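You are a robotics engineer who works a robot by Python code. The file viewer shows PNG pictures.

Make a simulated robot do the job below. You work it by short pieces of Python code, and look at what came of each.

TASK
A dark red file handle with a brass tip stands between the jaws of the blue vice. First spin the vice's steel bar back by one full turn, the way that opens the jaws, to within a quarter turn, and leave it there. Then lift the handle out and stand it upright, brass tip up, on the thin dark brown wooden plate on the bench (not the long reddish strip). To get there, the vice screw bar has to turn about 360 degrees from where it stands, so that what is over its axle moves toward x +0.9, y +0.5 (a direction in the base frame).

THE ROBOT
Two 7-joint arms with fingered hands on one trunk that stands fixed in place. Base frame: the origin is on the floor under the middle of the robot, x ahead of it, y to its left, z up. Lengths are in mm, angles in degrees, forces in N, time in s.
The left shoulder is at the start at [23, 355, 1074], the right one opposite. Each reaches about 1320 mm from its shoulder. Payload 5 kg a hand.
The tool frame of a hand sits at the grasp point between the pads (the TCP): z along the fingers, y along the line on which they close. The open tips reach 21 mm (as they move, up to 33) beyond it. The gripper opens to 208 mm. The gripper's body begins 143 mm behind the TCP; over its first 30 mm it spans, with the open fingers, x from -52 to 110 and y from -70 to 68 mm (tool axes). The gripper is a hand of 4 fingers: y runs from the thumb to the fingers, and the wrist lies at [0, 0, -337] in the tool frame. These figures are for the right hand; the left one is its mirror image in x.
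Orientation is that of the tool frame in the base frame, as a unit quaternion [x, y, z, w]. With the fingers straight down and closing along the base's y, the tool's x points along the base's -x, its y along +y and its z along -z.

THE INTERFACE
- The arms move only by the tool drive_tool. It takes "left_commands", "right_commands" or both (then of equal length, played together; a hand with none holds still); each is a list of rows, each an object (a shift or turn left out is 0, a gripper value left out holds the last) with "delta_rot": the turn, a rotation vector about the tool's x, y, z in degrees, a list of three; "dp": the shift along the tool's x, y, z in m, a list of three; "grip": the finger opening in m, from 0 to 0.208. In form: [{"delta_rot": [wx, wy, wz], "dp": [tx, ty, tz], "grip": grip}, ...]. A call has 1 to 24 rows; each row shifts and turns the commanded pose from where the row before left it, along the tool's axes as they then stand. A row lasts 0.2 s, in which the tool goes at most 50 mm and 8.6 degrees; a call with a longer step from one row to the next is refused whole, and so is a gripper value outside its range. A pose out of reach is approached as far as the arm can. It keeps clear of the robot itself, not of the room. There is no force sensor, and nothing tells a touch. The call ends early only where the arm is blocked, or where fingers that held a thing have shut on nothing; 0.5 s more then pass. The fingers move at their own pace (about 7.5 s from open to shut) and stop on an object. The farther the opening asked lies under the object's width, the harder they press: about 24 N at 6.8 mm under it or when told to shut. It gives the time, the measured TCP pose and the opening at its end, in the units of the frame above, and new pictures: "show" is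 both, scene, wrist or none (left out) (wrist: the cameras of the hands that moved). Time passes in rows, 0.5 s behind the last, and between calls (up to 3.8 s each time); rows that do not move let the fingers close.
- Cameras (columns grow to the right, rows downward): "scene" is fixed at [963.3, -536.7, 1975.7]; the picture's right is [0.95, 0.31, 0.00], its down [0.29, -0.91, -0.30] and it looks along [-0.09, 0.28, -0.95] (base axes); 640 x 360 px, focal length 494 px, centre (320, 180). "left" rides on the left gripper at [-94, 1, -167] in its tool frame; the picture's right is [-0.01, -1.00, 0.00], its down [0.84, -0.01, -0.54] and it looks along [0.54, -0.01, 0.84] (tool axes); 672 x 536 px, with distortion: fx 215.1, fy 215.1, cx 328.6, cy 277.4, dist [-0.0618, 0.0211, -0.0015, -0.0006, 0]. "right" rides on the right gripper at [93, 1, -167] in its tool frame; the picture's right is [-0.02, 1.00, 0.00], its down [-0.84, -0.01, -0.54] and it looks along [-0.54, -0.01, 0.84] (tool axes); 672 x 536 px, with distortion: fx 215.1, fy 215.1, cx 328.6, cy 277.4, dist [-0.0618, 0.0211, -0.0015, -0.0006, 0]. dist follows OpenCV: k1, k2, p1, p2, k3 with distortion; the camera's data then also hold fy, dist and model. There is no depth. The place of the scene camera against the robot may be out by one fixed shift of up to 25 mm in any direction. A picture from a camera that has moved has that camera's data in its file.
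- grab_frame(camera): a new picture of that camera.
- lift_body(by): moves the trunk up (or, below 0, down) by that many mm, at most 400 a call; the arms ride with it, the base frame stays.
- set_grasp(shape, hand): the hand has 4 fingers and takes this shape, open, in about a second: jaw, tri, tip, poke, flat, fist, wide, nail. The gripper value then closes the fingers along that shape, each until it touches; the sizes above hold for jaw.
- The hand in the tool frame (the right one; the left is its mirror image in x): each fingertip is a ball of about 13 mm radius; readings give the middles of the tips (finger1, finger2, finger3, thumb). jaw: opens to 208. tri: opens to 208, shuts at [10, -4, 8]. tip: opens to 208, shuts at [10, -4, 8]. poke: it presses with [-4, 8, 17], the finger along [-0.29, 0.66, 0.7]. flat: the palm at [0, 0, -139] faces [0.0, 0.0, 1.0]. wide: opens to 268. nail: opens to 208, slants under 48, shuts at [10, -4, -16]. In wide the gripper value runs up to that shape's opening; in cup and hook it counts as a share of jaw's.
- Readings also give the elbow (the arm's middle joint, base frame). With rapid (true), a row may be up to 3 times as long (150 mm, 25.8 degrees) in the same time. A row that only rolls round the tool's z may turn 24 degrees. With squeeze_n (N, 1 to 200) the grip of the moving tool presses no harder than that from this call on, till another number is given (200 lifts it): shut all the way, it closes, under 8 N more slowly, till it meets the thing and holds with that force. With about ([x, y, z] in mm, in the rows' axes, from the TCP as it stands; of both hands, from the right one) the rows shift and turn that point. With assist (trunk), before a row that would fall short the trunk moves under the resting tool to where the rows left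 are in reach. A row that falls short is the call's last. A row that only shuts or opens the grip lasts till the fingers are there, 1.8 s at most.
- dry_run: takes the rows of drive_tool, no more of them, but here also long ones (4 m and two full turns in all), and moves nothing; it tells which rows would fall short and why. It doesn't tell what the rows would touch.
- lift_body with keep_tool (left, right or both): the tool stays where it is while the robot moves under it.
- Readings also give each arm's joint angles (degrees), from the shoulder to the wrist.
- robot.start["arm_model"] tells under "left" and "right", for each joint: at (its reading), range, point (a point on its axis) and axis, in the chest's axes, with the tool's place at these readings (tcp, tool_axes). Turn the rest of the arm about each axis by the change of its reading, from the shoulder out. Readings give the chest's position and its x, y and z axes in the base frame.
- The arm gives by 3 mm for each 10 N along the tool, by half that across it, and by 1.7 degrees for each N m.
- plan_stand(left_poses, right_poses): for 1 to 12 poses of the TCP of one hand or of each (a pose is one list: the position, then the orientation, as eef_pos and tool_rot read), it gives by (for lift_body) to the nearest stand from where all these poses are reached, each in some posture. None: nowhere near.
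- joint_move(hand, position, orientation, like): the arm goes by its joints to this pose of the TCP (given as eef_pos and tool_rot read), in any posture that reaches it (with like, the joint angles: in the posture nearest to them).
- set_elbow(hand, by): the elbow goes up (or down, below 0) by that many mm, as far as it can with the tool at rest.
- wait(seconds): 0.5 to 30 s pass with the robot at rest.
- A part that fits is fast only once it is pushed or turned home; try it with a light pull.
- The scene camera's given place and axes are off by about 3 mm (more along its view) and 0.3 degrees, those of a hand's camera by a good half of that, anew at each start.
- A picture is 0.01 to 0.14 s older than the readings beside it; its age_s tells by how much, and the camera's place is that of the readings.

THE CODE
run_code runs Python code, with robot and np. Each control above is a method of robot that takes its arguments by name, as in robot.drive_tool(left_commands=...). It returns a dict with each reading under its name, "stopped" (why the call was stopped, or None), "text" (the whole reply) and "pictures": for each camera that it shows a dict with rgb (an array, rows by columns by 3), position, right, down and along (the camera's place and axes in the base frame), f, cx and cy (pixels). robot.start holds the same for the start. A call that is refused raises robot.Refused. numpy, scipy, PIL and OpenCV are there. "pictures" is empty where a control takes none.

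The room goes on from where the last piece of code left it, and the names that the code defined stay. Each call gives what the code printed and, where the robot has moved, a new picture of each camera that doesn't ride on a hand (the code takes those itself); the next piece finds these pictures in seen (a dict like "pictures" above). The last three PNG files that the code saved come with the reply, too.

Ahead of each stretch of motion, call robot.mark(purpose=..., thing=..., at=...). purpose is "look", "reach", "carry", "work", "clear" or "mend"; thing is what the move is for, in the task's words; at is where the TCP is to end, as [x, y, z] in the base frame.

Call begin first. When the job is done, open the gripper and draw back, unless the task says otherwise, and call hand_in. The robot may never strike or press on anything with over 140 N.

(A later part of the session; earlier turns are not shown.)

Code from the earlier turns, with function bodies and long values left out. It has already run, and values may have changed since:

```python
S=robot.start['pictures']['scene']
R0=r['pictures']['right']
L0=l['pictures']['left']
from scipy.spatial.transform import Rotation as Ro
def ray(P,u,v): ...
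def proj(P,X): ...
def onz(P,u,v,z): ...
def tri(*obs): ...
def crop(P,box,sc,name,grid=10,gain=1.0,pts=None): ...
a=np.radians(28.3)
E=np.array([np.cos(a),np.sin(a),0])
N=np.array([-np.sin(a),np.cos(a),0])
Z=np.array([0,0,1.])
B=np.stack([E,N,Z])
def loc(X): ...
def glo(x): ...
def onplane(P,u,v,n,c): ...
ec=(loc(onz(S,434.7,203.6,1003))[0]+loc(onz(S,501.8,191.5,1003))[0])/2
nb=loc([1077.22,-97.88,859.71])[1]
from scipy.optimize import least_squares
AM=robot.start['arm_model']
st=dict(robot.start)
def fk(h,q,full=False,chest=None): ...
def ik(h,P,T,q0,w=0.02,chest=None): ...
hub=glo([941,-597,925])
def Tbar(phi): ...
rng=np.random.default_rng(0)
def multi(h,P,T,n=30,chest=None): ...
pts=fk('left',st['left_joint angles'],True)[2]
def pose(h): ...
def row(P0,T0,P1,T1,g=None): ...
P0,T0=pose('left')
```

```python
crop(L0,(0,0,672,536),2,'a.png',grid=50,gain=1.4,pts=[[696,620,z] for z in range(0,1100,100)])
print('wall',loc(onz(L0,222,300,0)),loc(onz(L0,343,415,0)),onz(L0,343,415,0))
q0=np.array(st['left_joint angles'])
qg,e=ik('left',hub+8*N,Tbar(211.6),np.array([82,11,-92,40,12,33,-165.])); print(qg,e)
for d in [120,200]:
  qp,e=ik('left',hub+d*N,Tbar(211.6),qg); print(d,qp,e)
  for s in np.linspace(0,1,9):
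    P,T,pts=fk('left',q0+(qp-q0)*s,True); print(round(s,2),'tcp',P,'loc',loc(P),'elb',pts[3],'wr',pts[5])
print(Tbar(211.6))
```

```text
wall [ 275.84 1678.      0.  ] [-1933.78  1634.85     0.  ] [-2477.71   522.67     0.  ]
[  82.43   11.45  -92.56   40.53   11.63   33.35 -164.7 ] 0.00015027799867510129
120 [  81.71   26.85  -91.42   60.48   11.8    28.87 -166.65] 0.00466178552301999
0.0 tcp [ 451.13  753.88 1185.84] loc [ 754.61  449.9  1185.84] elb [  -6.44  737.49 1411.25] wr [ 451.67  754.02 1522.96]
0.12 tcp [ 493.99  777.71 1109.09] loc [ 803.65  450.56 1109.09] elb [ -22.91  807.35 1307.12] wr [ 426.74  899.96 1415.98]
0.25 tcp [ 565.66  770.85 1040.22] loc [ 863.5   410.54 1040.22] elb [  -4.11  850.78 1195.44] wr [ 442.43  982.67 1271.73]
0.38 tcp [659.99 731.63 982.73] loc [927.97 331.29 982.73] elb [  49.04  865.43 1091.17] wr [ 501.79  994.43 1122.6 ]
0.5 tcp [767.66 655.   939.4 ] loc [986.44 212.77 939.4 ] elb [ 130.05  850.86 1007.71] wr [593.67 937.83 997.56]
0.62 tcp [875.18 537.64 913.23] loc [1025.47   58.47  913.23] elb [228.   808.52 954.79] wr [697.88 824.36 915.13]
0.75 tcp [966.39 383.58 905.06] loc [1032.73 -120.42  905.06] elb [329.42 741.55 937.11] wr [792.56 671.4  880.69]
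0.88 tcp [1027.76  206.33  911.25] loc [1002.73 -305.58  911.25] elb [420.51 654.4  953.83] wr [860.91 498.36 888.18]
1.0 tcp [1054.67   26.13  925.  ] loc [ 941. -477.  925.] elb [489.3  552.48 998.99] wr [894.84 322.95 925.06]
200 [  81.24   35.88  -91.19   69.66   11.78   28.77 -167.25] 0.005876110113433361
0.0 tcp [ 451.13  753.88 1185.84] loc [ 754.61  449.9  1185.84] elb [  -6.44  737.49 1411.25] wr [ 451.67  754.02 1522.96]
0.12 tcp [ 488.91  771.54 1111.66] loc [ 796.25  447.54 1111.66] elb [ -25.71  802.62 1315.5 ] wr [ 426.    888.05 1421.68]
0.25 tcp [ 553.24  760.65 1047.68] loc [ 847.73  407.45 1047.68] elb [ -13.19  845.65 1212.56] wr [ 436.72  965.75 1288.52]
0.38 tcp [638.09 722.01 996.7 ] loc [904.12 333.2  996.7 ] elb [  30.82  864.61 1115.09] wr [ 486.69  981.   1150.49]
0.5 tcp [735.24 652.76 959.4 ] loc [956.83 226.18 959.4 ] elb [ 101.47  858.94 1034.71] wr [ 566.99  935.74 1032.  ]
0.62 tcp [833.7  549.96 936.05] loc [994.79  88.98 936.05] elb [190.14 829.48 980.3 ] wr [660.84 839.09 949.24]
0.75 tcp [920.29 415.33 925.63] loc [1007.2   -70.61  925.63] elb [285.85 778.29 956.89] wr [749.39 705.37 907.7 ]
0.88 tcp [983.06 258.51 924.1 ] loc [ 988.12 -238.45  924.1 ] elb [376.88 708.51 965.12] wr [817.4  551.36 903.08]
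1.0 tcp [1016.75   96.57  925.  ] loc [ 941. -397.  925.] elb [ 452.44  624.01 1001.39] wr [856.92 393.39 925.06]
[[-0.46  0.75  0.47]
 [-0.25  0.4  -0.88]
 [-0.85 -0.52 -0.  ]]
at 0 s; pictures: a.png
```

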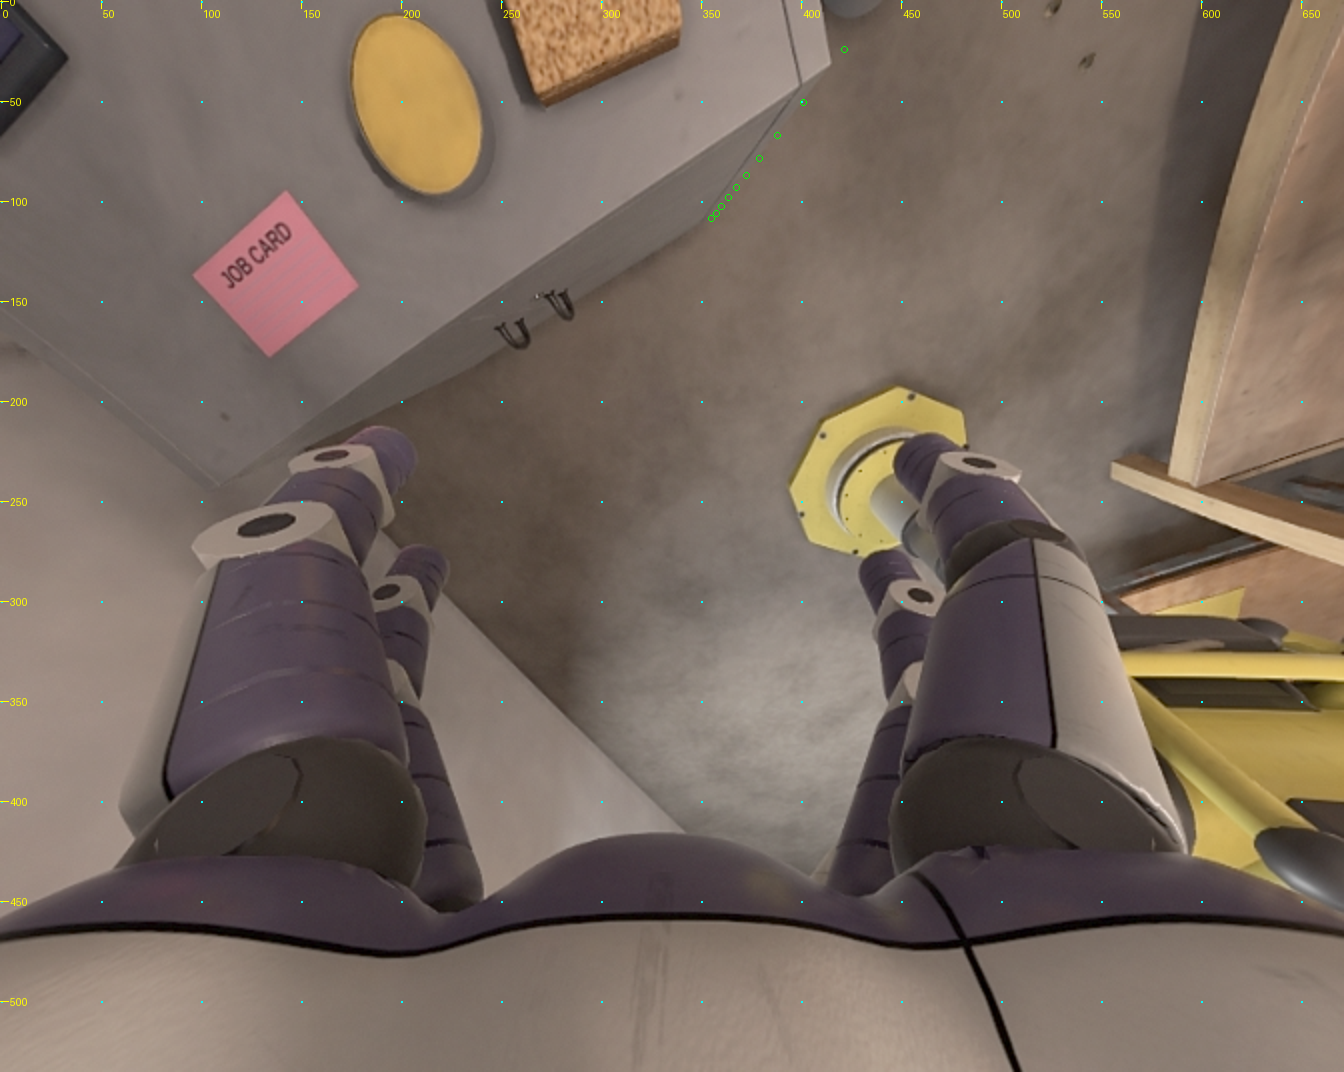

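```python
print('cab corner',onplane(L0,414,31,N,225),onplane(L0,414,31,E,912),onplane(L0,109,242,E,912))
def show(h,qa,qb,n=9):
    Pa=fk(h,qa)[0];Pb=fk(h,qb)[0];u=(Pb-Pa)/np.linalg.norm(Pb-Pa)
    for s in np.linspace(0,1,n):
        P,T,pts=fk(h,qa+(qb-qa)*s,True); d=P-Pa
        print(round(s,2),'tcp',loc(P).round(),'dev',round(np.linalg.norm(d-u*(d@u))),'elb',loc(pts[3]).round(),'wr',loc(pts[5]).round(),pts[5].round())
for pv,pit in [([850,-150,1080],20),([850,-200,1050],25),([820,-100,1080],25),([840,-200,1080],30)]:
    Tv=Ro.from_rotvec(E*np.radians(pit)).as_matrix()@Tbar(211.6)
    qv,e=ik('left',glo(pv),Tv,np.array([95,55,-90,85,10,40,-160.])); print(pv,pit,qv,e,Tv[:,2]); show('left',q0,qv)
```

```text
cab corner [691.19 627.71 893.92] [703.58 617.01 854.98] [ 327.25 1315.93  860.33]
[850, -150, 1080] 20 [ 128.16   60.03 -125.75  100.37  -14.1    30.87 -123.46] 0.014585154708432392 [ 0.45 -0.83 -0.34]
0.0 tcp [ 755.  450. 1186.] dev 0 elb [ 344.  652. 1411.] wr [ 755.  450. 1523.] [ 452.  754. 1523.]
0.12 tcp [ 771.  477. 1119.] dev 73 elb [ 322.  724. 1328.] wr [ 758.  581. 1439.] [ 391.  871. 1439.]
0.25 tcp [ 800.  448. 1055.] dev 135 elb [ 330.  765. 1236.] wr [ 776.  643. 1329.] [ 378.  934. 1329.]
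0.38 tcp [ 833.  372. 1011.] dev 169 elb [ 365.  775. 1153.] wr [ 809.  632. 1225.] [ 413.  940. 1225.]
0.5 tcp [860. 262. 997.] dev 169 elb [ 422.  756. 1096.] wr [ 848.  561. 1151.] [ 481.  896. 1151.]
0.62 tcp [ 872.  136. 1008.] dev 136 elb [ 487.  717. 1074.] wr [ 877.  454. 1119.] [ 556.  816. 1119.]
0.75 tcp [ 866.   15. 1033.] dev 85 elb [ 547.  666. 1092.] wr [ 885.  339. 1124.] [ 619.  718. 1124.]
0.88 tcp [ 853.  -85. 1058.] dev 35 elb [ 588.  613. 1146.] wr [ 874.  237. 1153.] [ 657.  623. 1153.]
1.0 tcp [ 850. -150. 1080.] dev 0 elb [ 599.  565. 1227.] wr [ 850.  167. 1195.] [ 669.  550. 1195.]
[850, -200, 1050] 25 [ 131.38   50.91 -133.47   98.04   -7.62   28.24 -126.23] 0.012983197094458665 [ 0.43 -0.8  -0.42]
0.0 tcp [ 755.  450. 1186.] dev 0 elb [ 344.  652. 1411.] wr [ 755.  450. 1523.] [ 452.  754. 1523.]
0.12 tcp [ 773.  473. 1110.] dev 82 elb [ 327.  728. 1319.] wr [ 764.  589. 1426.] [ 394.  881. 1426.]
0.25 tcp [ 805.  434. 1039.] dev 147 elb [ 342.  767. 1219.] wr [ 790.  644. 1302.] [ 390.  942. 1302.]
0.38 tcp [839. 340. 994.] dev 176 elb [ 389.  768. 1133.] wr [ 831.  615. 1189.] [ 440.  935. 1189.]
0.5 tcp [863. 212. 982.] dev 165 elb [ 455.  738. 1080.] wr [ 873.  521. 1117.] [ 521.  872. 1117.]
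0.62 tcp [867.  72. 995.] dev 121 elb [ 527.  685. 1070.] wr [ 897.  394. 1092.] [ 603.  772. 1092.]
0.75 tcp [ 853.  -56. 1017.] dev 66 elb [ 586.  622. 1105.] wr [ 897.  266. 1106.] [ 663.  660. 1106.]
0.88 tcp [ 839. -152. 1034.] dev 26 elb [ 618.  558. 1179.] wr [ 877.  165. 1143.] [ 694.  561. 1143.]
1.0 tcp [ 850. -200. 1050.] dev 0 elb [ 612.  504. 1277.] wr [ 850.  106. 1192.] [ 698.  496. 1192.]
[820, -100, 1080] 25 [ 131.55   65.72 -124.03  105.18  -29.37   36.14 -109.01] 0.019238902237979704 [ 0.43 -0.8  -0.42]
0.0 tcp [ 755.  450. 1186.] dev 0 elb [ 344.  652. 1411.] wr [ 755.  450. 1523.] [ 452.  754. 1523.]
0.12 tcp [ 768.  487. 1123.] dev 71 elb [ 317.  724. 1332.] wr [ 750.  577. 1447.] [ 387.  864. 1447.]
0.25 tcp [ 792.  469. 1057.] dev 135 elb [ 318.  766. 1243.] wr [ 761.  640. 1346.] [ 367.  924. 1346.]
0.38 tcp [ 822.  401. 1008.] dev 175 elb [ 348.  779. 1162.] wr [ 789.  635. 1249.] [ 394.  933. 1249.]
0.5 tcp [848. 297. 988.] dev 179 elb [ 399.  766. 1104.] wr [ 823.  573. 1180.] [ 453.  895. 1180.]
0.62 tcp [858. 177. 996.] dev 150 elb [ 461.  735. 1079.] wr [ 849.  477. 1150.] [ 522.  823. 1150.]
0.75 tcp [ 850.   60. 1022.] dev 99 elb [ 519.  692. 1092.] wr [ 858.  370. 1155.] [ 580.  732. 1155.]
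0.88 tcp [ 832.  -36. 1052.] dev 44 elb [ 560.  647. 1139.] wr [ 846.  274. 1183.] [ 615.  642. 1183.]
1.0 tcp [ 820. -100. 1080.] dev 0 elb [ 574.  608. 1213.] wr [ 820.  206. 1222.] [ 625.  570. 1222.]
[840, -200, 1080] 30 [ 138.59   46.54 -138.58   96.98   -8.96   31.75 -119.87] 0.013124398829773657 [ 0.41 -0.76 -0.5 ]
0.0 tcp [ 755.  450. 1186.] dev 0 elb [ 344.  652. 1411.] wr [ 755.  450. 1523.] [ 452.  754. 1523.]
0.12 tcp [ 772.  477. 1107.] dev 84 elb [ 326.  732. 1313.] wr [ 764.  595. 1423.] [ 391.  886. 1423.]
0.25 tcp [ 803.  433. 1035.] dev 153 elb [ 346.  769. 1208.] wr [ 793.  647. 1295.] [ 392.  946. 1295.]
0.38 tcp [837. 330. 992.] dev 183 elb [ 398.  765. 1122.] wr [ 838.  607. 1184.] [ 450.  932. 1184.]
0.5 tcp [857. 192. 986.] dev 169 elb [ 471.  728. 1075.] wr [ 882.  500. 1120.] [ 539.  859. 1120.]
0.62 tcp [ 853.   47. 1006.] dev 121 elb [ 545.  669. 1077.] wr [ 904.  364. 1110.] [ 623.  749. 1110.]
0.75 tcp [ 833.  -80. 1033.] dev 66 elb [ 600.  601. 1128.] wr [ 897.  234. 1138.] [ 679.  632. 1138.]
0.88 tcp [ 819. -167. 1055.] dev 35 elb [ 619.  537. 1218.] wr [ 871.  139. 1187.] [ 701.  535. 1187.]
1.0 tcp [ 840. -200. 1080.] dev 0 elb [ 592.  486. 1328.] wr [ 840.   92. 1249.] [ 696.  479. 1249.]
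at 0 s; pictures: none, as the robot has not moved
```

```python
def spheres(h,q,w=208):
    P,T,pts=fk(h,q,True); s=[]; sx=-1 if h=='left' else 1
    for x in(-29,29):
        for y in(-1,1):
            s+= [(P+T@[x,y*(w/2+13),8],14),(P+T@[x,y*max(w/2+5,60),-50],22)]
    s+=[(P+T@[0,0,-170],75),(P+T@[sx*94,0,-167],25),(P+T@[0,0,-260],65)]
    for t in np.linspace(0,1,6): s.append((pts[3]+(pts[5]-pts[3])*t,75))
    return s
def boxd(p,lo,hi): return np.linalg.norm(np.maximum(np.maximum(np.array(lo)-p,p-np.array(hi)),0))
def clear(qa,qb):
    Pa=fk('left',qa)[0];Pb=fk('left',qb)[0];u=(Pb-Pa)/np.linalg.norm(Pb-Pa); c=1e9;dev=0;zm=1e9
    for s in np.linspace(0,1,25):
        q=qa+(qb-qa)*s; d=fk('left',q)[0]-Pa; dev=max(dev,np.linalg.norm(d-u*(d@u))); zm=min(zm,d[2]+Pa[2])
        c=min(c,min(boxd(loc(p),[912,225,0],[1350,1020,920])-r for p,r in spheres('left',q)))
    return round(c),round(dev),round(min(Pa[2],Pb[2])-zm)
res=[]
for pv in [[800,-200,1050],[750,-200,1050],[800,-300,1000],[750,-300,1000],[800,-300,1050],[850,-300,1050],[850,-350,1000],[900,-380,1000],[900,-400,1030]]:
  for pit in [15,30]:
    Tv=Ro.from_rotvec(E*np.radians(pit)).as_matrix()@Tbar(211.6)
    for seed in ([80,45,-75,85,-30,40,-130.],[115,45,-120,85,10,35,-150.]):
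        qv,e=ik('left',glo(pv),Tv,np.array(seed)); print(pv,pit,qv.round(),clear(q0,qv),fk('left',qv,True)[2][3].round())
```

```text
[800, -200, 1050] 15 [  96.   63.  -89.  108.  -46.   26. -101.] (-22, 208, 82) [ 286.  793. 1098.]
[800, -200, 1050] 15 [ 127.   57. -130.  108.    7.   20. -145.] (4, 141, 30) [ 277.  770. 1232.]
[800, -200, 1050] 30 [103.  59. -90. 104. -61.  42. -81.] (-22, 225, 95) [ 314.  771. 1139.]
[800, -200, 1050] 30 [ 144.   44. -147.  104.    3.   26. -131.] (-13, 161, 56) [ 277.  697. 1357.]
[750, -200, 1050] 15 [101.  65. -95. 115. -51.  21. -93.] (-22, 215, 87) [ 270.  801. 1114.]
[750, -200, 1050] 15 [ 130.   59. -132.  115.    8.   14. -145.] (25, 134, 22) [ 261.  777. 1238.]
[750, -200, 1050] 30 [103.  60. -88. 111. -67.  40. -73.] (-22, 226, 96) [ 303.  779. 1136.]
[750, -200, 1050] 30 [ 147.   46. -147.  111.   -0.   21. -126.] (-3, 158, 49) [ 257.  705. 1363.]
[800, -300, 1000] 15 [ 100.   52. -100.  103.  -38.   16. -107.] (-22, 230, 63) [ 361.  736. 1120.]
[800, -300, 1000] 15 [ 114.   49. -121.  103.   11.   13. -150.] (-15, 147, 0) [ 361.  718. 1201.]
[800, -300, 1000] 30 [ 108.   48. -103.   99.  -58.   30.  -82.] (-22, 257, 87) [ 378.  709. 1175.]
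[800, -300, 1000] 30 [ 133.   36. -141.   99.   10.   19. -135.] (-14, 162, 13) [ 357.  635. 1341.]
[750, -300, 1000] 15 [ 108.   52. -111.  110.  -31.    8. -111.] (-22, 216, 50) [ 351.  737. 1162.]
[750, -300, 1000] 15 [ 115.   50. -120.  110.   11.    7. -150.] (-3, 141, 0) [ 351.  726. 1203.]
[750, -300, 1000] 30 [ 108.   49. -101.  106.  -68.   29.  -70.] (-22, 266, 91) [ 370.  718. 1173.]
[750, -300, 1000] 30 [ 136.   36. -142.  106.   12.   14. -136.] (-9, 149, 0) [ 342.  637. 1358.]
[800, -300, 1050] 15 [ 104.   52. -101.  102.  -40.   18. -102.] (-22, 231, 91) [ 358.  735. 1147.]
[800, -300, 1050] 15 [ 121.   48. -124.  102.   12.   15. -146.] (-13, 147, 24) [ 351.  711. 1240.]
[800, -300, 1050] 30 [ 110.   48. -100.   98.  -58.   35.  -80.] (-22, 254, 112) [ 377.  707. 1188.]
[800, -300, 1050] 30 [ 138.   35. -142.   98.    9.   23. -131.] (-14, 166, 52) [ 340.  626. 1369.]
[850, -300, 1050] 15 [  98.   51.  -93.   95.  -41.   25. -105.] (-22, 235, 94) [ 373.  726. 1115.]
[850, -300, 1050] 15 [ 119.   46. -124.   95.   11.   20. -146.] (-14, 158, 36) [ 365.  700. 1234.]
[850, -300, 1050] 30 [107.  46. -97.  90. -54.  38. -87.] (-22, 255, 113) [ 391.  696. 1176.]
[850, -300, 1050] 30 [ 134.   34. -141.   90.    7.   28. -131.] (-21, 181, 69) [ 360.  623. 1349.]
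[850, -350, 1000] 15 [  95.   46.  -95.   92.  -38.   20. -110.] (-22, 249, 73) [ 406.  693. 1100.]
[850, -350, 1000] 15 [ 111.   42. -119.   92.   12.   17. -150.] (-22, 166, 3) [ 405.  672. 1198.]
[850, -350, 1000] 30 [ 106.   41. -103.   88.  -51.   32.  -90.] (-22, 270, 96) [ 420.  661. 1175.]
[850, -350, 1000] 30 [ 128.   31. -138.   88.    9.   24. -134.] (-22, 185, 35) [ 401.  594. 1322.]
[900, -380, 1000] 15 [  92.   40.  -90.   81.  -38.   26. -113.] (-22, 265, 84) [ 437.  656. 1080.]
[900, -380, 1000] 15 [ 109.   37. -119.   81.   13.   23. -149.] (-22, 188, 24) [ 435.  634. 1191.]
[900, -380, 1000] 30 [103.  36. -99.  76. -48.  37. -96.] (-22, 285, 107) [ 450.  623. 1158.]
[900, -380, 1000] 30 [ 123.   27. -136.   76.    8.   29. -132.] (-22, 212, 64) [ 434.  562. 1298.]
[900, -400, 1030] 15 [  94.   38.  -91.   79.  -38.   27. -111.] (-22, 272, 103) [ 447.  640. 1099.]
[900, -400, 1030] 15 [ 111.   34. -120.   79.   13.   23. -147.] (-22, 196, 46) [ 441.  615. 1211.]
[900, -400, 1030] 30 [104.  33. -99.  74. -47.  38. -95.] (-22, 291, 128) [ 459.  604. 1173.]
[900, -400, 1030] 30 [ 124.   24. -136.   74.    8.   31. -130.] (-22, 222, 90) [ 436.  542. 1310.]
at 0 s; pictures: none, as the robot has not moved
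```

```python
def clear(qa,qb,w=208):
    Pa=fk('left',qa)[0];Pb=fk('left',qb)[0];u=(Pb-Pa)/np.linalg.norm(Pb-Pa); c=1e9;dev=0;zm=1e9;L=0;pp=Pa
    for s in np.linspace(0,1,21):
        q=qa+(qb-qa)*s; p=fk('left',q)[0]; d=p-Pa; dev=max(dev,np.linalg.norm(d-u*(d@u))); zm=min(zm,p[2]); L+=np.linalg.norm(p-pp);pp=p
        c=min(c,min(boxd(loc(p),[912,225,0],[1350,1020,920])-r for p,r in spheres('left',q,w)))
    return round(c),round(dev),round(min(Pa[2],Pb[2])-zm),round(L)
def slerp(Ta,Tb,s): return Ta@Ro.from_rotvec(Ro.from_matrix(Ta.T@Tb).as_rotvec()*s).as_matrix()
def follow(h,q,P1,T1,n=6):
    Pa,Ta=fk(h,q)
    for s in np.linspace(0,1,n+1)[1:]: q,e=ik(h,Pa+(P1-Pa)*s,slerp(Ta,T1,s),q)
    return q,e
qp,e=ik('left',hub+120*N,Tbar(211.6),qg)
for pv in [[650,300,1190],[600,250,1190],[700,250,1190],[600,350,1190],[550,200,1150],[650,150,1150],[650,300,1280]]:
  for f in [0,0.3,0.6]:
    q1,e=follow('left',q0,glo(pv),slerp(T0,Tbar(211.6),f)); print(pv,f,q1.round(),round(e),clear(q1,qp,50))
```

```text
[650, 300, 1190] 0 [ 13. 139.   8. 107. -37.  94. -73.] 0 (-75, 264, 0, 1085)
[650, 300, 1190] 0.3 [ 35. 121.  -3. 111. -37.  87. -77.] 0 (-32, 184, 0, 970)
[650, 300, 1190] 0.6 [ 66. 118. -36. 115. -27.  73. -96.] 0 (9, 172, 0, 960)
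[600, 250, 1190] 0 [ 14. 142.  12. 112. -33.  92. -68.] 0 (-70, 291, 0, 1108)
[600, 250, 1190] 0.3 [ 35. 123.   1. 118. -34.  83. -72.] 0 (-25, 211, 0, 981)
[600, 250, 1190] 0.6 [ 67. 119. -34. 123. -27.  68. -89.] 0 (19, 186, 0, 954)
[700, 250, 1190] 0 [  3. 142.  13. 100. -36.  92. -74.] 0 (-75, 306, 7, 1147)
[700, 250, 1190] 0.3 [ 21. 122.   6. 107. -37.  82. -78.] 0 (-66, 217, 0, 970)
[700, 250, 1190] 0.6 [ 55. 111. -26. 112. -31.  70. -92.] 0 (-3, 151, 0, 885)
[600, 350, 1190] 0 [ 24. 137.   3. 112. -38.  98. -73.] 0 (-54, 231, 0, 1075)
[600, 350, 1190] 0.3 [ 49. 123. -13. 114. -36.  91. -79.] 0 (-6, 182, 0, 1020)
[600, 350, 1190] 0.6 [ 74. 124. -43. 116. -24.  78. -99.] 0 (16, 197, 0, 1039)
[550, 200, 1150] 0 [ 14. 145.  15. 120. -29.  85. -62.] 0 (-60, 314, 0, 1124)
[550, 200, 1150] 0.3 [ 35. 124.   2. 127. -33.  75. -66.] 0 (-14, 230, 0, 984)
[550, 200, 1150] 0.6 [ 70. 121. -36. 133. -27.  60. -86.] 0 (27, 201, 0, 945)
[650, 150, 1150] 0 [ -0. 147.  19. 108. -32.  84. -65.] 0 (-75, 349, 4, 1189)
[650, 150, 1150] 0.3 [ 15. 127.  12. 118. -35.  70. -70.] 0 (-67, 257, 0, 981)
[650, 150, 1150] 0.6 [ 50. 109. -21. 125. -36.  57. -82.] 0 (3, 154, 0, 817)
[650, 300, 1280] 0 [ 11. 143.  11.  96. -33. 102. -77.] 0 (-75, 328, 0, 1224)
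[650, 300, 1280] 0.3 [ 28. 126.   7. 101. -32.  92. -79.] 0 (-46, 251, 0, 1086)
[650, 300, 1280] 0.6 [ 59. 112. -19. 107. -28.  81. -86.] 0 (8, 181, 0, 997)
at 0 s; pictures: none, as the robot has not moved
```

```python
for pv in [[700,-50,1150],[750,-100,1150],[650,-100,1120],[700,-150,1100],[700,0,1180],[750,0,1200],[800,-100,1200]]:
  for pit in [0,15]:
    Tv=Ro.from_rotvec(E*np.radians(pit)).as_matrix()@Tbar(211.6)
    for seed in ([115,65,-110,110,0,20,-150.],[135,65,-130,110,10,20,-150.]):
        qv,e=ik('left',glo(pv),Tv,np.array(seed)); qf,e2=follow('left',qv,hub+8*N,Tbar(211.6),8)
        print(pv,pit,qv.round(),clear(q0,qv),fk('left',qv,True)[2][3].round(),'->',qf.round(),round(e2))
```

```text
[700, -50, 1150] 0 [ 121.   85. -111.  125.   -6.   22. -134.] (72, 121, 89, 613) [ 100.  860. 1102.] -> [  81.   11.  -89.   41.    7.   33. -163.] 0
[700, -50, 1150] 0 [ 141.   83. -134.  125.    1.   22. -141.] (76, 122, 92, 627) [  97.  859. 1123.] -> [  84.   11.  -98.   41.   20.   34. -168.] 0
[700, -50, 1150] 15 [ 136.   81. -119.  123.  -36.   32.  -98.] (42, 159, 120, 699) [ 117.  853. 1143.] -> [  76.   11.  -73.   41.  -17.   34. -152.] 0
[700, -50, 1150] 15 [ 161.   76. -147.  123.  -22.   29. -110.] (36, 160, 126, 707) [ 101.  845. 1198.] -> [  80.   11.  -86.   41.    1.   33. -160.] 0
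[750, -100, 1150] 0 [ 117.   76. -111.  118.    3.   21. -144.] (59, 116, 82, 647) [ 167.  842. 1131.] -> [  82.   11.  -92.   41.   11.   33. -165.] 0
[750, -100, 1150] 0 [ 131.   75. -126.  118.   16.   22. -155.] (72, 107, 77, 645) [ 164.  839. 1163.] -> [  85.   11.  -99.   41.   21.   34. -169.] 0
[750, -100, 1150] 15 [ 145.   69. -134.  115.  -16.   27. -117.] (31, 157, 120, 724) [ 165.  822. 1225.] -> [  80.   11.  -85.   41.    0.   33. -160.] 0
[750, -100, 1150] 15 [ 154.   65. -147.  115.   -0.   26. -131.] (41, 145, 113, 710) [ 157.  807. 1271.] -> [  84.   11.  -96.   41.   17.   34. -167.] 0
[650, -100, 1120] 0 [ 117.   81. -111.  132.    2.   12. -145.] (79, 116, 61, 655) [ 130.  854. 1110.] -> [  81.   11.  -89.   41.    7.   33. -163.] 0
[650, -100, 1120] 0 [ 130.   80. -125.  132.   15.   12. -157.] (93, 103, 50, 651) [ 128.  852. 1130.] -> [  84.   11.  -97.   41.   18.   34. -168.] 0
[650, -100, 1120] 15 [ 158.   71. -147.  130.  -20.   17. -112.] (34, 161, 101, 742) [ 124.  831. 1230.] -> [  78.   11.  -80.   41.   -7.   33. -156.] 0
[650, -100, 1120] 15 [ 158.   71. -147.  130.  -20.   17. -112.] (34, 161, 101, 742) [ 124.  831. 1230.] -> [  78.   11.  -80.   41.   -7.   33. -156.] 0
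[700, -150, 1100] 0 [ 104.   74. -102.  124.    9.   12. -154.] (60, 109, 37, 688) [ 198.  834. 1107.] -> [  82.   11.  -91.   41.   10.   33. -164.] 0
[700, -150, 1100] 0 [ 113.   73. -112.  124.   23.   12. -167.] (80, 93, 23, 682) [ 198.  833. 1129.] -> [  84.   11.  -97.   41.   19.   34. -168.] 0
[700, -150, 1100] 15 [ 145.   64. -139.  122.   -4.   15. -129.] (35, 144, 71, 746) [ 190.  804. 1253.] -> [  81.   11.  -88.   41.    4.   33. -161.] 0
[700, -150, 1100] 15 [ 148.   62. -145.  122.    9.   15. -141.] (50, 130, 58, 739) [ 187.  795. 1276.] -> [  84.   11.  -96.   41.   17.   34. -167.] 0
[700, 0, 1180] 0 [ 120.   90. -105.  125.  -14.   29. -124.] (85, 116, 108, 569) [  60.  865. 1082.] -> [  80.   11.  -86.   41.    2.   33. -161.] 0
[700, 0, 1180] 0 [ 140.   90. -125.  125.  -14.   29. -124.] (78, 127, 119, 603) [  60.  865. 1082.] -> [  84.   11.  -96.   41.   16.   34. -167.] 0
[700, 0, 1180] 15 [ 130.   86. -107.  121.  -38.   41.  -95.] (70, 138, 125, 632) [  88.  861. 1113.] -> [  75.   10.  -71.   41.  -20.   34. -151.] 0
[700, 0, 1180] 15 [ 155.   84. -132.  121.  -34.   39.  -98.] (54, 152, 141, 676) [  80.  860. 1132.] -> [  78.   11.  -81.   41.   -6.   33. -157.] 0
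[750, 0, 1200] 0 [ 123.   86. -108.  117.  -11.   32. -126.] (77, 115, 107, 571) [  89.  861. 1101.] -> [  81.   11.  -89.   41.    6.   33. -162.] 0
[750, 0, 1200] 0 [ 144.   85. -131.  117.   -6.   32. -130.] (71, 124, 118, 602) [  86.  861. 1117.] -> [  85.   11. -100.   41.   22.   34. -169.] 0
[750, 0, 1200] 15 [ 135.   82. -112.  113.  -32.   43. -101.] (57, 140, 127, 640) [ 112.  854. 1139.] -> [  77.   11.  -76.   41.  -13.   33. -154.] 0
[750, 0, 1200] 15 [ 165.   77. -147.  113.  -20.   40. -111.] (46, 154, 147, 679) [  91.  847. 1196.] -> [  82.   11.  -91.   41.   10.   33. -164.] 0
[800, -100, 1200] 0 [ 121.   73. -112.  110.    2.   26. -138.] (58, 121, 108, 662) [ 190.  831. 1156.] -> [  82.   11.  -92.   41.   11.   33. -164.] 0
[800, -100, 1200] 0 [ 134.   70. -127.  110.   15.   27. -149.] (66, 113, 106, 658) [ 184.  825. 1194.] -> [  85.   11. -101.   41.   24.   34. -170.] 0
[800, -100, 1200] 15 [ 142.   66. -129.  106.  -14.   34. -116.] (24, 158, 141, 734) [ 188.  809. 1242.] -> [  80.   11.  -86.   41.    2.   33. -160.] 0
[800, -100, 1200] 15 [ 153.   60. -145.  106.    3.   33. -131.] (40, 149, 140, 728) [ 175.  788. 1299.] -> [  85.   11.  -99.   41.   21.   34. -169.] 0
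at 0 s; pictures: none, as the robot has not moved
```

```python
def upd(r):
    st.update({k:v for k,v in r.items() if k not in('pictures',)}); return r
def quat(T): return Ro.from_matrix(T).as_quat().tolist()
robot.mark(purpose='reach',thing="the vice's steel bar",at=(hub+8*N).round().tolist())
Pv=glo([700,-150,1100])
r=upd(robot.joint_move(hand='left',position=Pv.tolist(),orientation=quat(Tbar(211.6)),like=[112,73,-111,124,21,12,-165]))
print(r['text'])
L1=robot.grab_frame(camera='left')['pictures']['left']
crop(L1,(0,0,672,536),2,'a.png',grid=50,gain=1.2,pts=[hub])
```

```text
time: 7.6
left_eef_pos: [687.2, 200.3, 1099.6]
left_tool_rot: [0.185, 0.683, -0.514, 0.485]
left_gripper_width: 207.8
left_shape: jaw
left_fingertips: [[-28.7, 116.9, 7.3], [29.8, 117.5, 7.9], [29.3, -117.1, 8.3], [-28.2, -117.1, 8.2]]
left_joint angles: [108.6, 73.4, -106.9, 124.3, 16.0, 11.9, -160.3]
left_elbow: [196.3, 834.5, 1117.3]
right_eef_pos: [575.9, -352.5, 1234.2]
right_tool_rot: [0.108, 0.994, 0.0, 0.0]
right_gripper_width: 207.6
right_shape: jaw
right_fingertips: [[28.8, 115.9, 8.7], [-29.2, 115.7, 9.2], [-29.7, -116.1, 9.1], [29.1, -116.6, 7.2]]
right_joint angles: [135.1, 42.9, -93.5, 90.4, 124.9, -115.3, -22.9]
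right_elbow: [308.3, -674.7, 1350.1]
trunk travel left (down, up): [-452.0, 169.0]
chest position: [3.9, 0.0, 1073.3]
chest axes: [[0.9999, 0.0, -0.0121], [0.0, 1.0, -0.0001], [0.0121, 0.0001, 0.9999]]
at 8 s; pictures: scene, a.png
```

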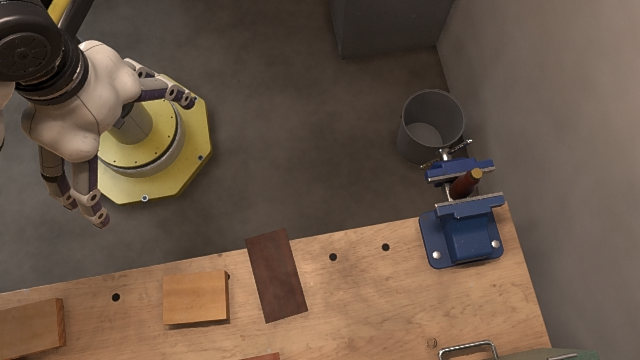

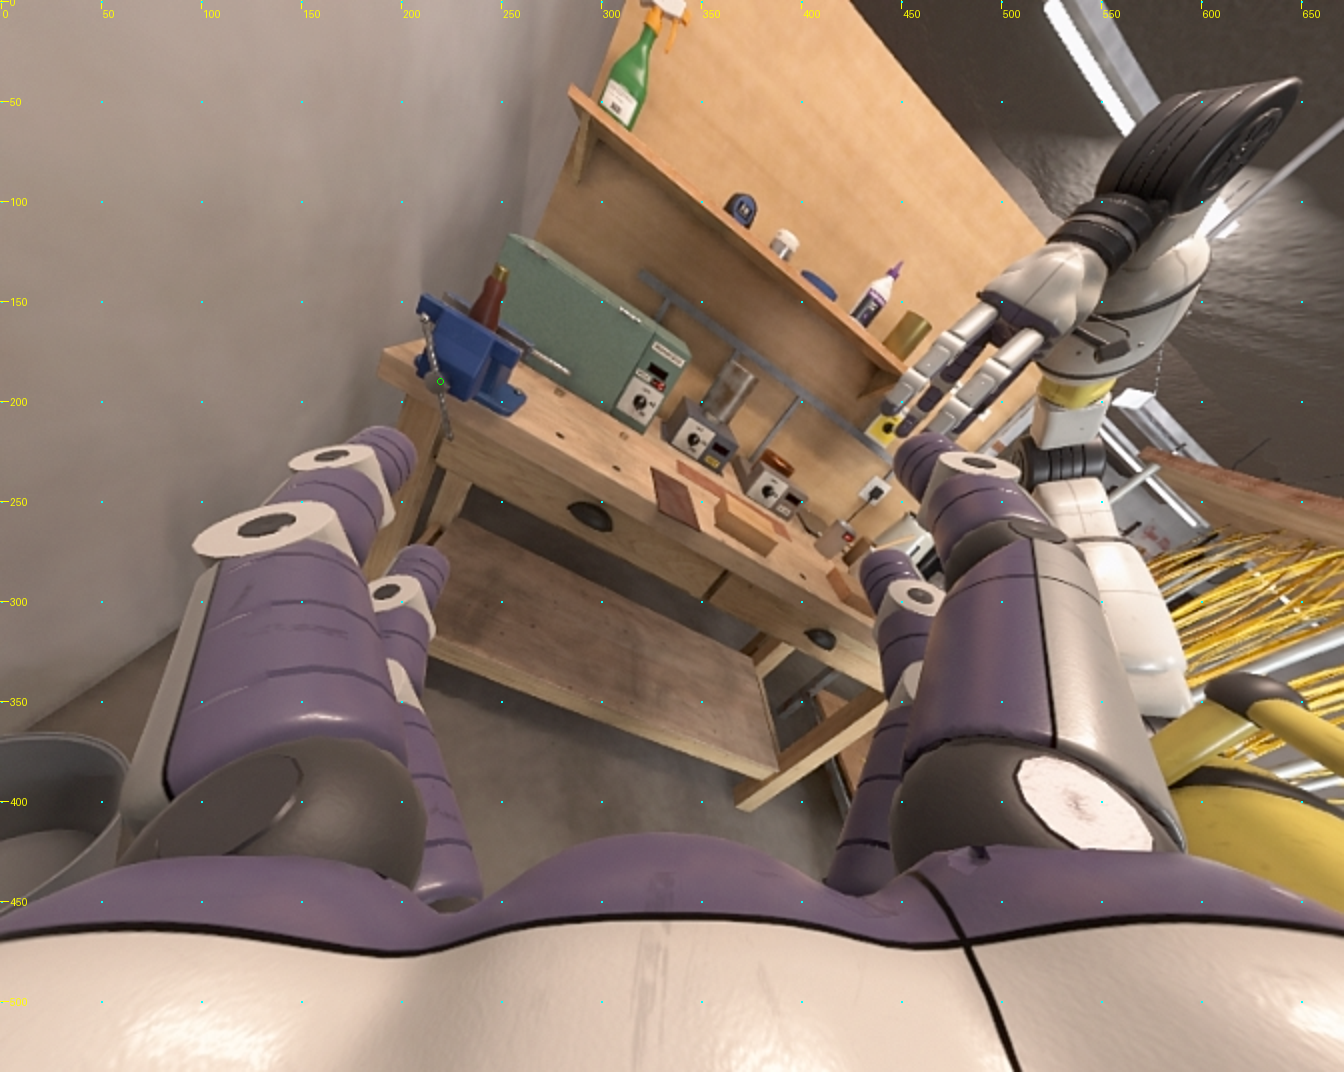

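```python
crop(L1,(180,120,290,230),11,'a.png',grid=10,gain=1.4,pts=[hub,glo([902,-597,860]),glo([981.6,-597,989]),glo([940,-694,1082])])
```

```text
at 8 s; pictures: a.png
```

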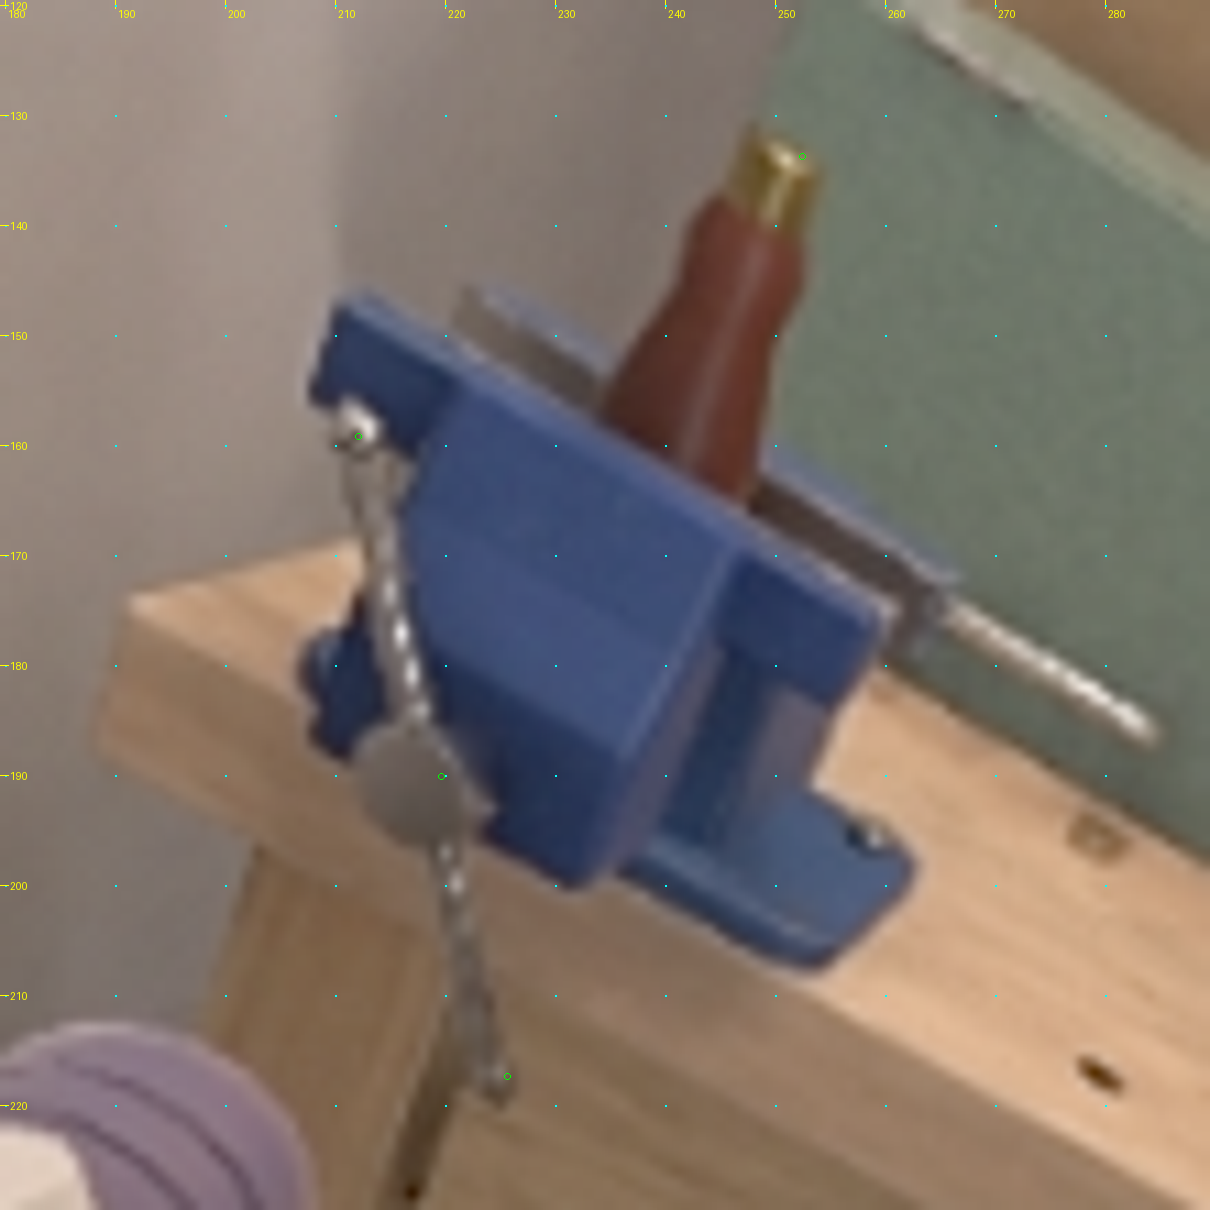

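```python
A_,_=tri((S,421.5,167),(R0,433.3,320.2),(L1,224.3,217.8)); B_,_=tri((S,469.5,141),(L1,211.7,158.6))
print(loc(A_),loc(B_),loc((A_+B_)/2),np.degrees(np.arctan2(*loc(B_-A_)[[0,2]])))
print('tip',loc(tri((S,476.3,172.5),(L1,251,133))[0]))
print('mj corner',loc(tri((R0,434,334.3),(L1,232,200.5))[0]))
def ease(n):
    t=np.linspace(0,1,n+1)[1:]; return 0.5*t+0.5*(3*t*t-2*t**3)
def bez(C,s):
    C=[np.array(c,float) for c in C]
    while len(C)>1: C=[a+(b-a)*s for a,b in zip(C,C[1:])]
    return C[0]
def rows_from(P,T,poses,g=None):
    out=[]
    for p,t in poses: out.append(row(P,T,p,t,g)); P,T=p,t
    return out
def path(h,C,T1,n,g=None):
    P,T=pose(h); return rows_from(P,T,[(bez([P]+C,s),slerp(T,T1,s)) for s in ease(n)],g)
hub=glo([942.5,-597,924])
rows=path('left',[hub+200*N,hub+75*N],Tbar(211.6),24,45)
print(max(np.linalg.norm(r['dp']) for r in rows))
d=robot.dry_run(left_commands=rows); print(d['text'])
if 'short' not in d['text']:
    r=upd(robot.drive_tool(left_commands=rows)); print(r['text'])
    L2=robot.grab_frame(camera='left')['pictures']['left']
    crop(L2,(0,0,672,536),2,'a.png',grid=50,gain=1.2,pts=[hub,A_,B_])
```

```text
[ 903.96 -596.44  857.32] [ 982.23 -597.69  989.14] [ 943.1  -597.06  923.23] 30.700125473043837
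tip [ 942.24 -693.01 1080.93]
mj corner [ 907.49 -616.93  908.18]
0.029123938073201013
every row is in reach
left fingertips at the last pose, as now bent (base frame): [[1183.0, 35.0, 888.0], [1156.0, 20.0, 839.0], [980.0, -74.0, 961.0], [1007.0, -60.0, 1011.0]]
time: 12.8
left_eef_pos: [1076.5, -12.3, 925.9]
left_tool_rot: [0.185, 0.683, -0.513, 0.485]
left_gripper_width: 45.4
left_shape: jaw
left_fingertips: [[-29.2, 34.5, 7.7], [29.3, 35.2, 8.2], [28.6, -35.1, 8.3], [-29.7, -34.7, 8.5]]
left_joint angles: [76.2, 20.5, -78.2, 53.1, -10.1, 30.3, -154.0]
left_elbow: [497.3, 499.2, 957.6]
right_eef_pos: [575.7, -352.3, 1234.5]
right_tool_rot: [0.108, 0.994, 0.0, 0.0]
right_gripper_width: 207.6
right_shape: jaw
right_fingertips: [[28.8, 115.9, 8.7], [-29.2, 115.7, 9.2], [-29.7, -116.1, 9.1], [29.1, -116.6, 7.2]]
right_joint angles: [135.0, 42.9, -93.4, 90.5, 124.8, -115.3, -22.9]
right_elbow: [307.9, -672.8, 1351.7]
left joints allow a turn about the tool's z of: [30.0, -360.0]
trunk travel left (down, up): [-452.0, 169.0]
chest position: [1.4, 0.5, 1075.0]
chest axes: [[0.9999, 0.0001, -0.0117], [-0.0001, 1.0, -0.0001], [0.0117, 0.0001, 0.9999]]
at 13 s; pictures: scene, a.png
```

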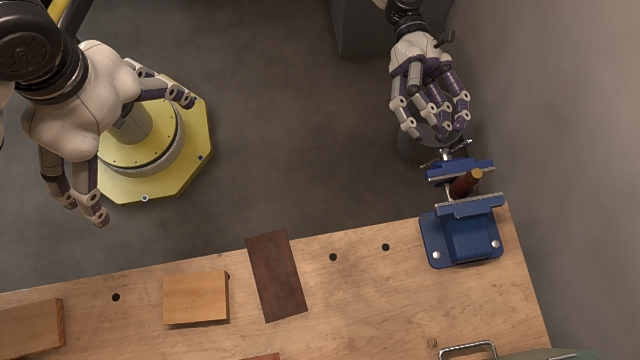

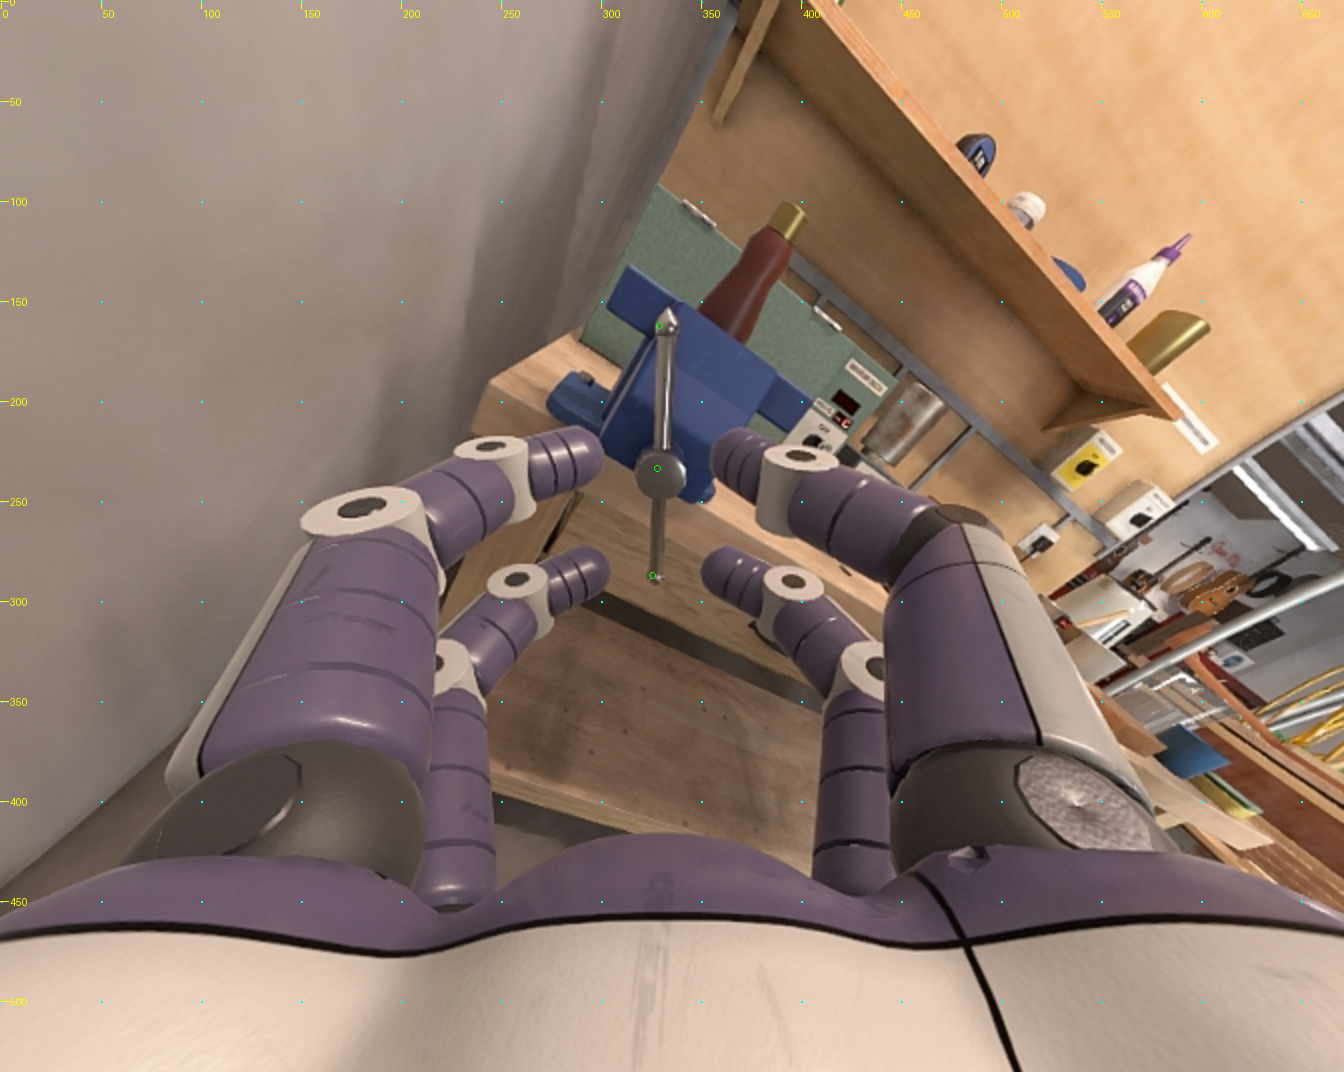

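```python
def tips(h):
    P,T=pose(h); return P+np.array(st[h+'_fingertips'])@T.T
def ring(Pc,X,r,n=24):
    d=X-np.array(Pc['position']); d/=np.linalg.norm(d); a=np.cross(d,Z); a/=np.linalg.norm(a); b=np.cross(d,a)
    return [X+r*(np.cos(t)*a+np.sin(t)*b) for t in np.linspace(0,2*np.pi,n,endpoint=False)]
S2=seen['scene']
pp=sum([ring(L2,t,13) for t in tips('left')],[])
crop(L2,(270,140,400,310),8,'a.png',grid=10,gain=1.3,pts=pp+[hub,A_,B_])
pp=sum([ring(S2,t,13,12) for t in tips('left')],[])
crop(S2,(390,90,500,200),11,'b.png',grid=10,gain=1.6,pts=pp+[hub,A_,B_])
crop(L2,(330,90,420,190),12,'c.png',grid=10,gain=1.3)
print(loc(pose('left')[0]))
```

```text
[ 942.   -521.19  925.9 ]
at 13 s; pictures: a.png, b.png, c.png
```

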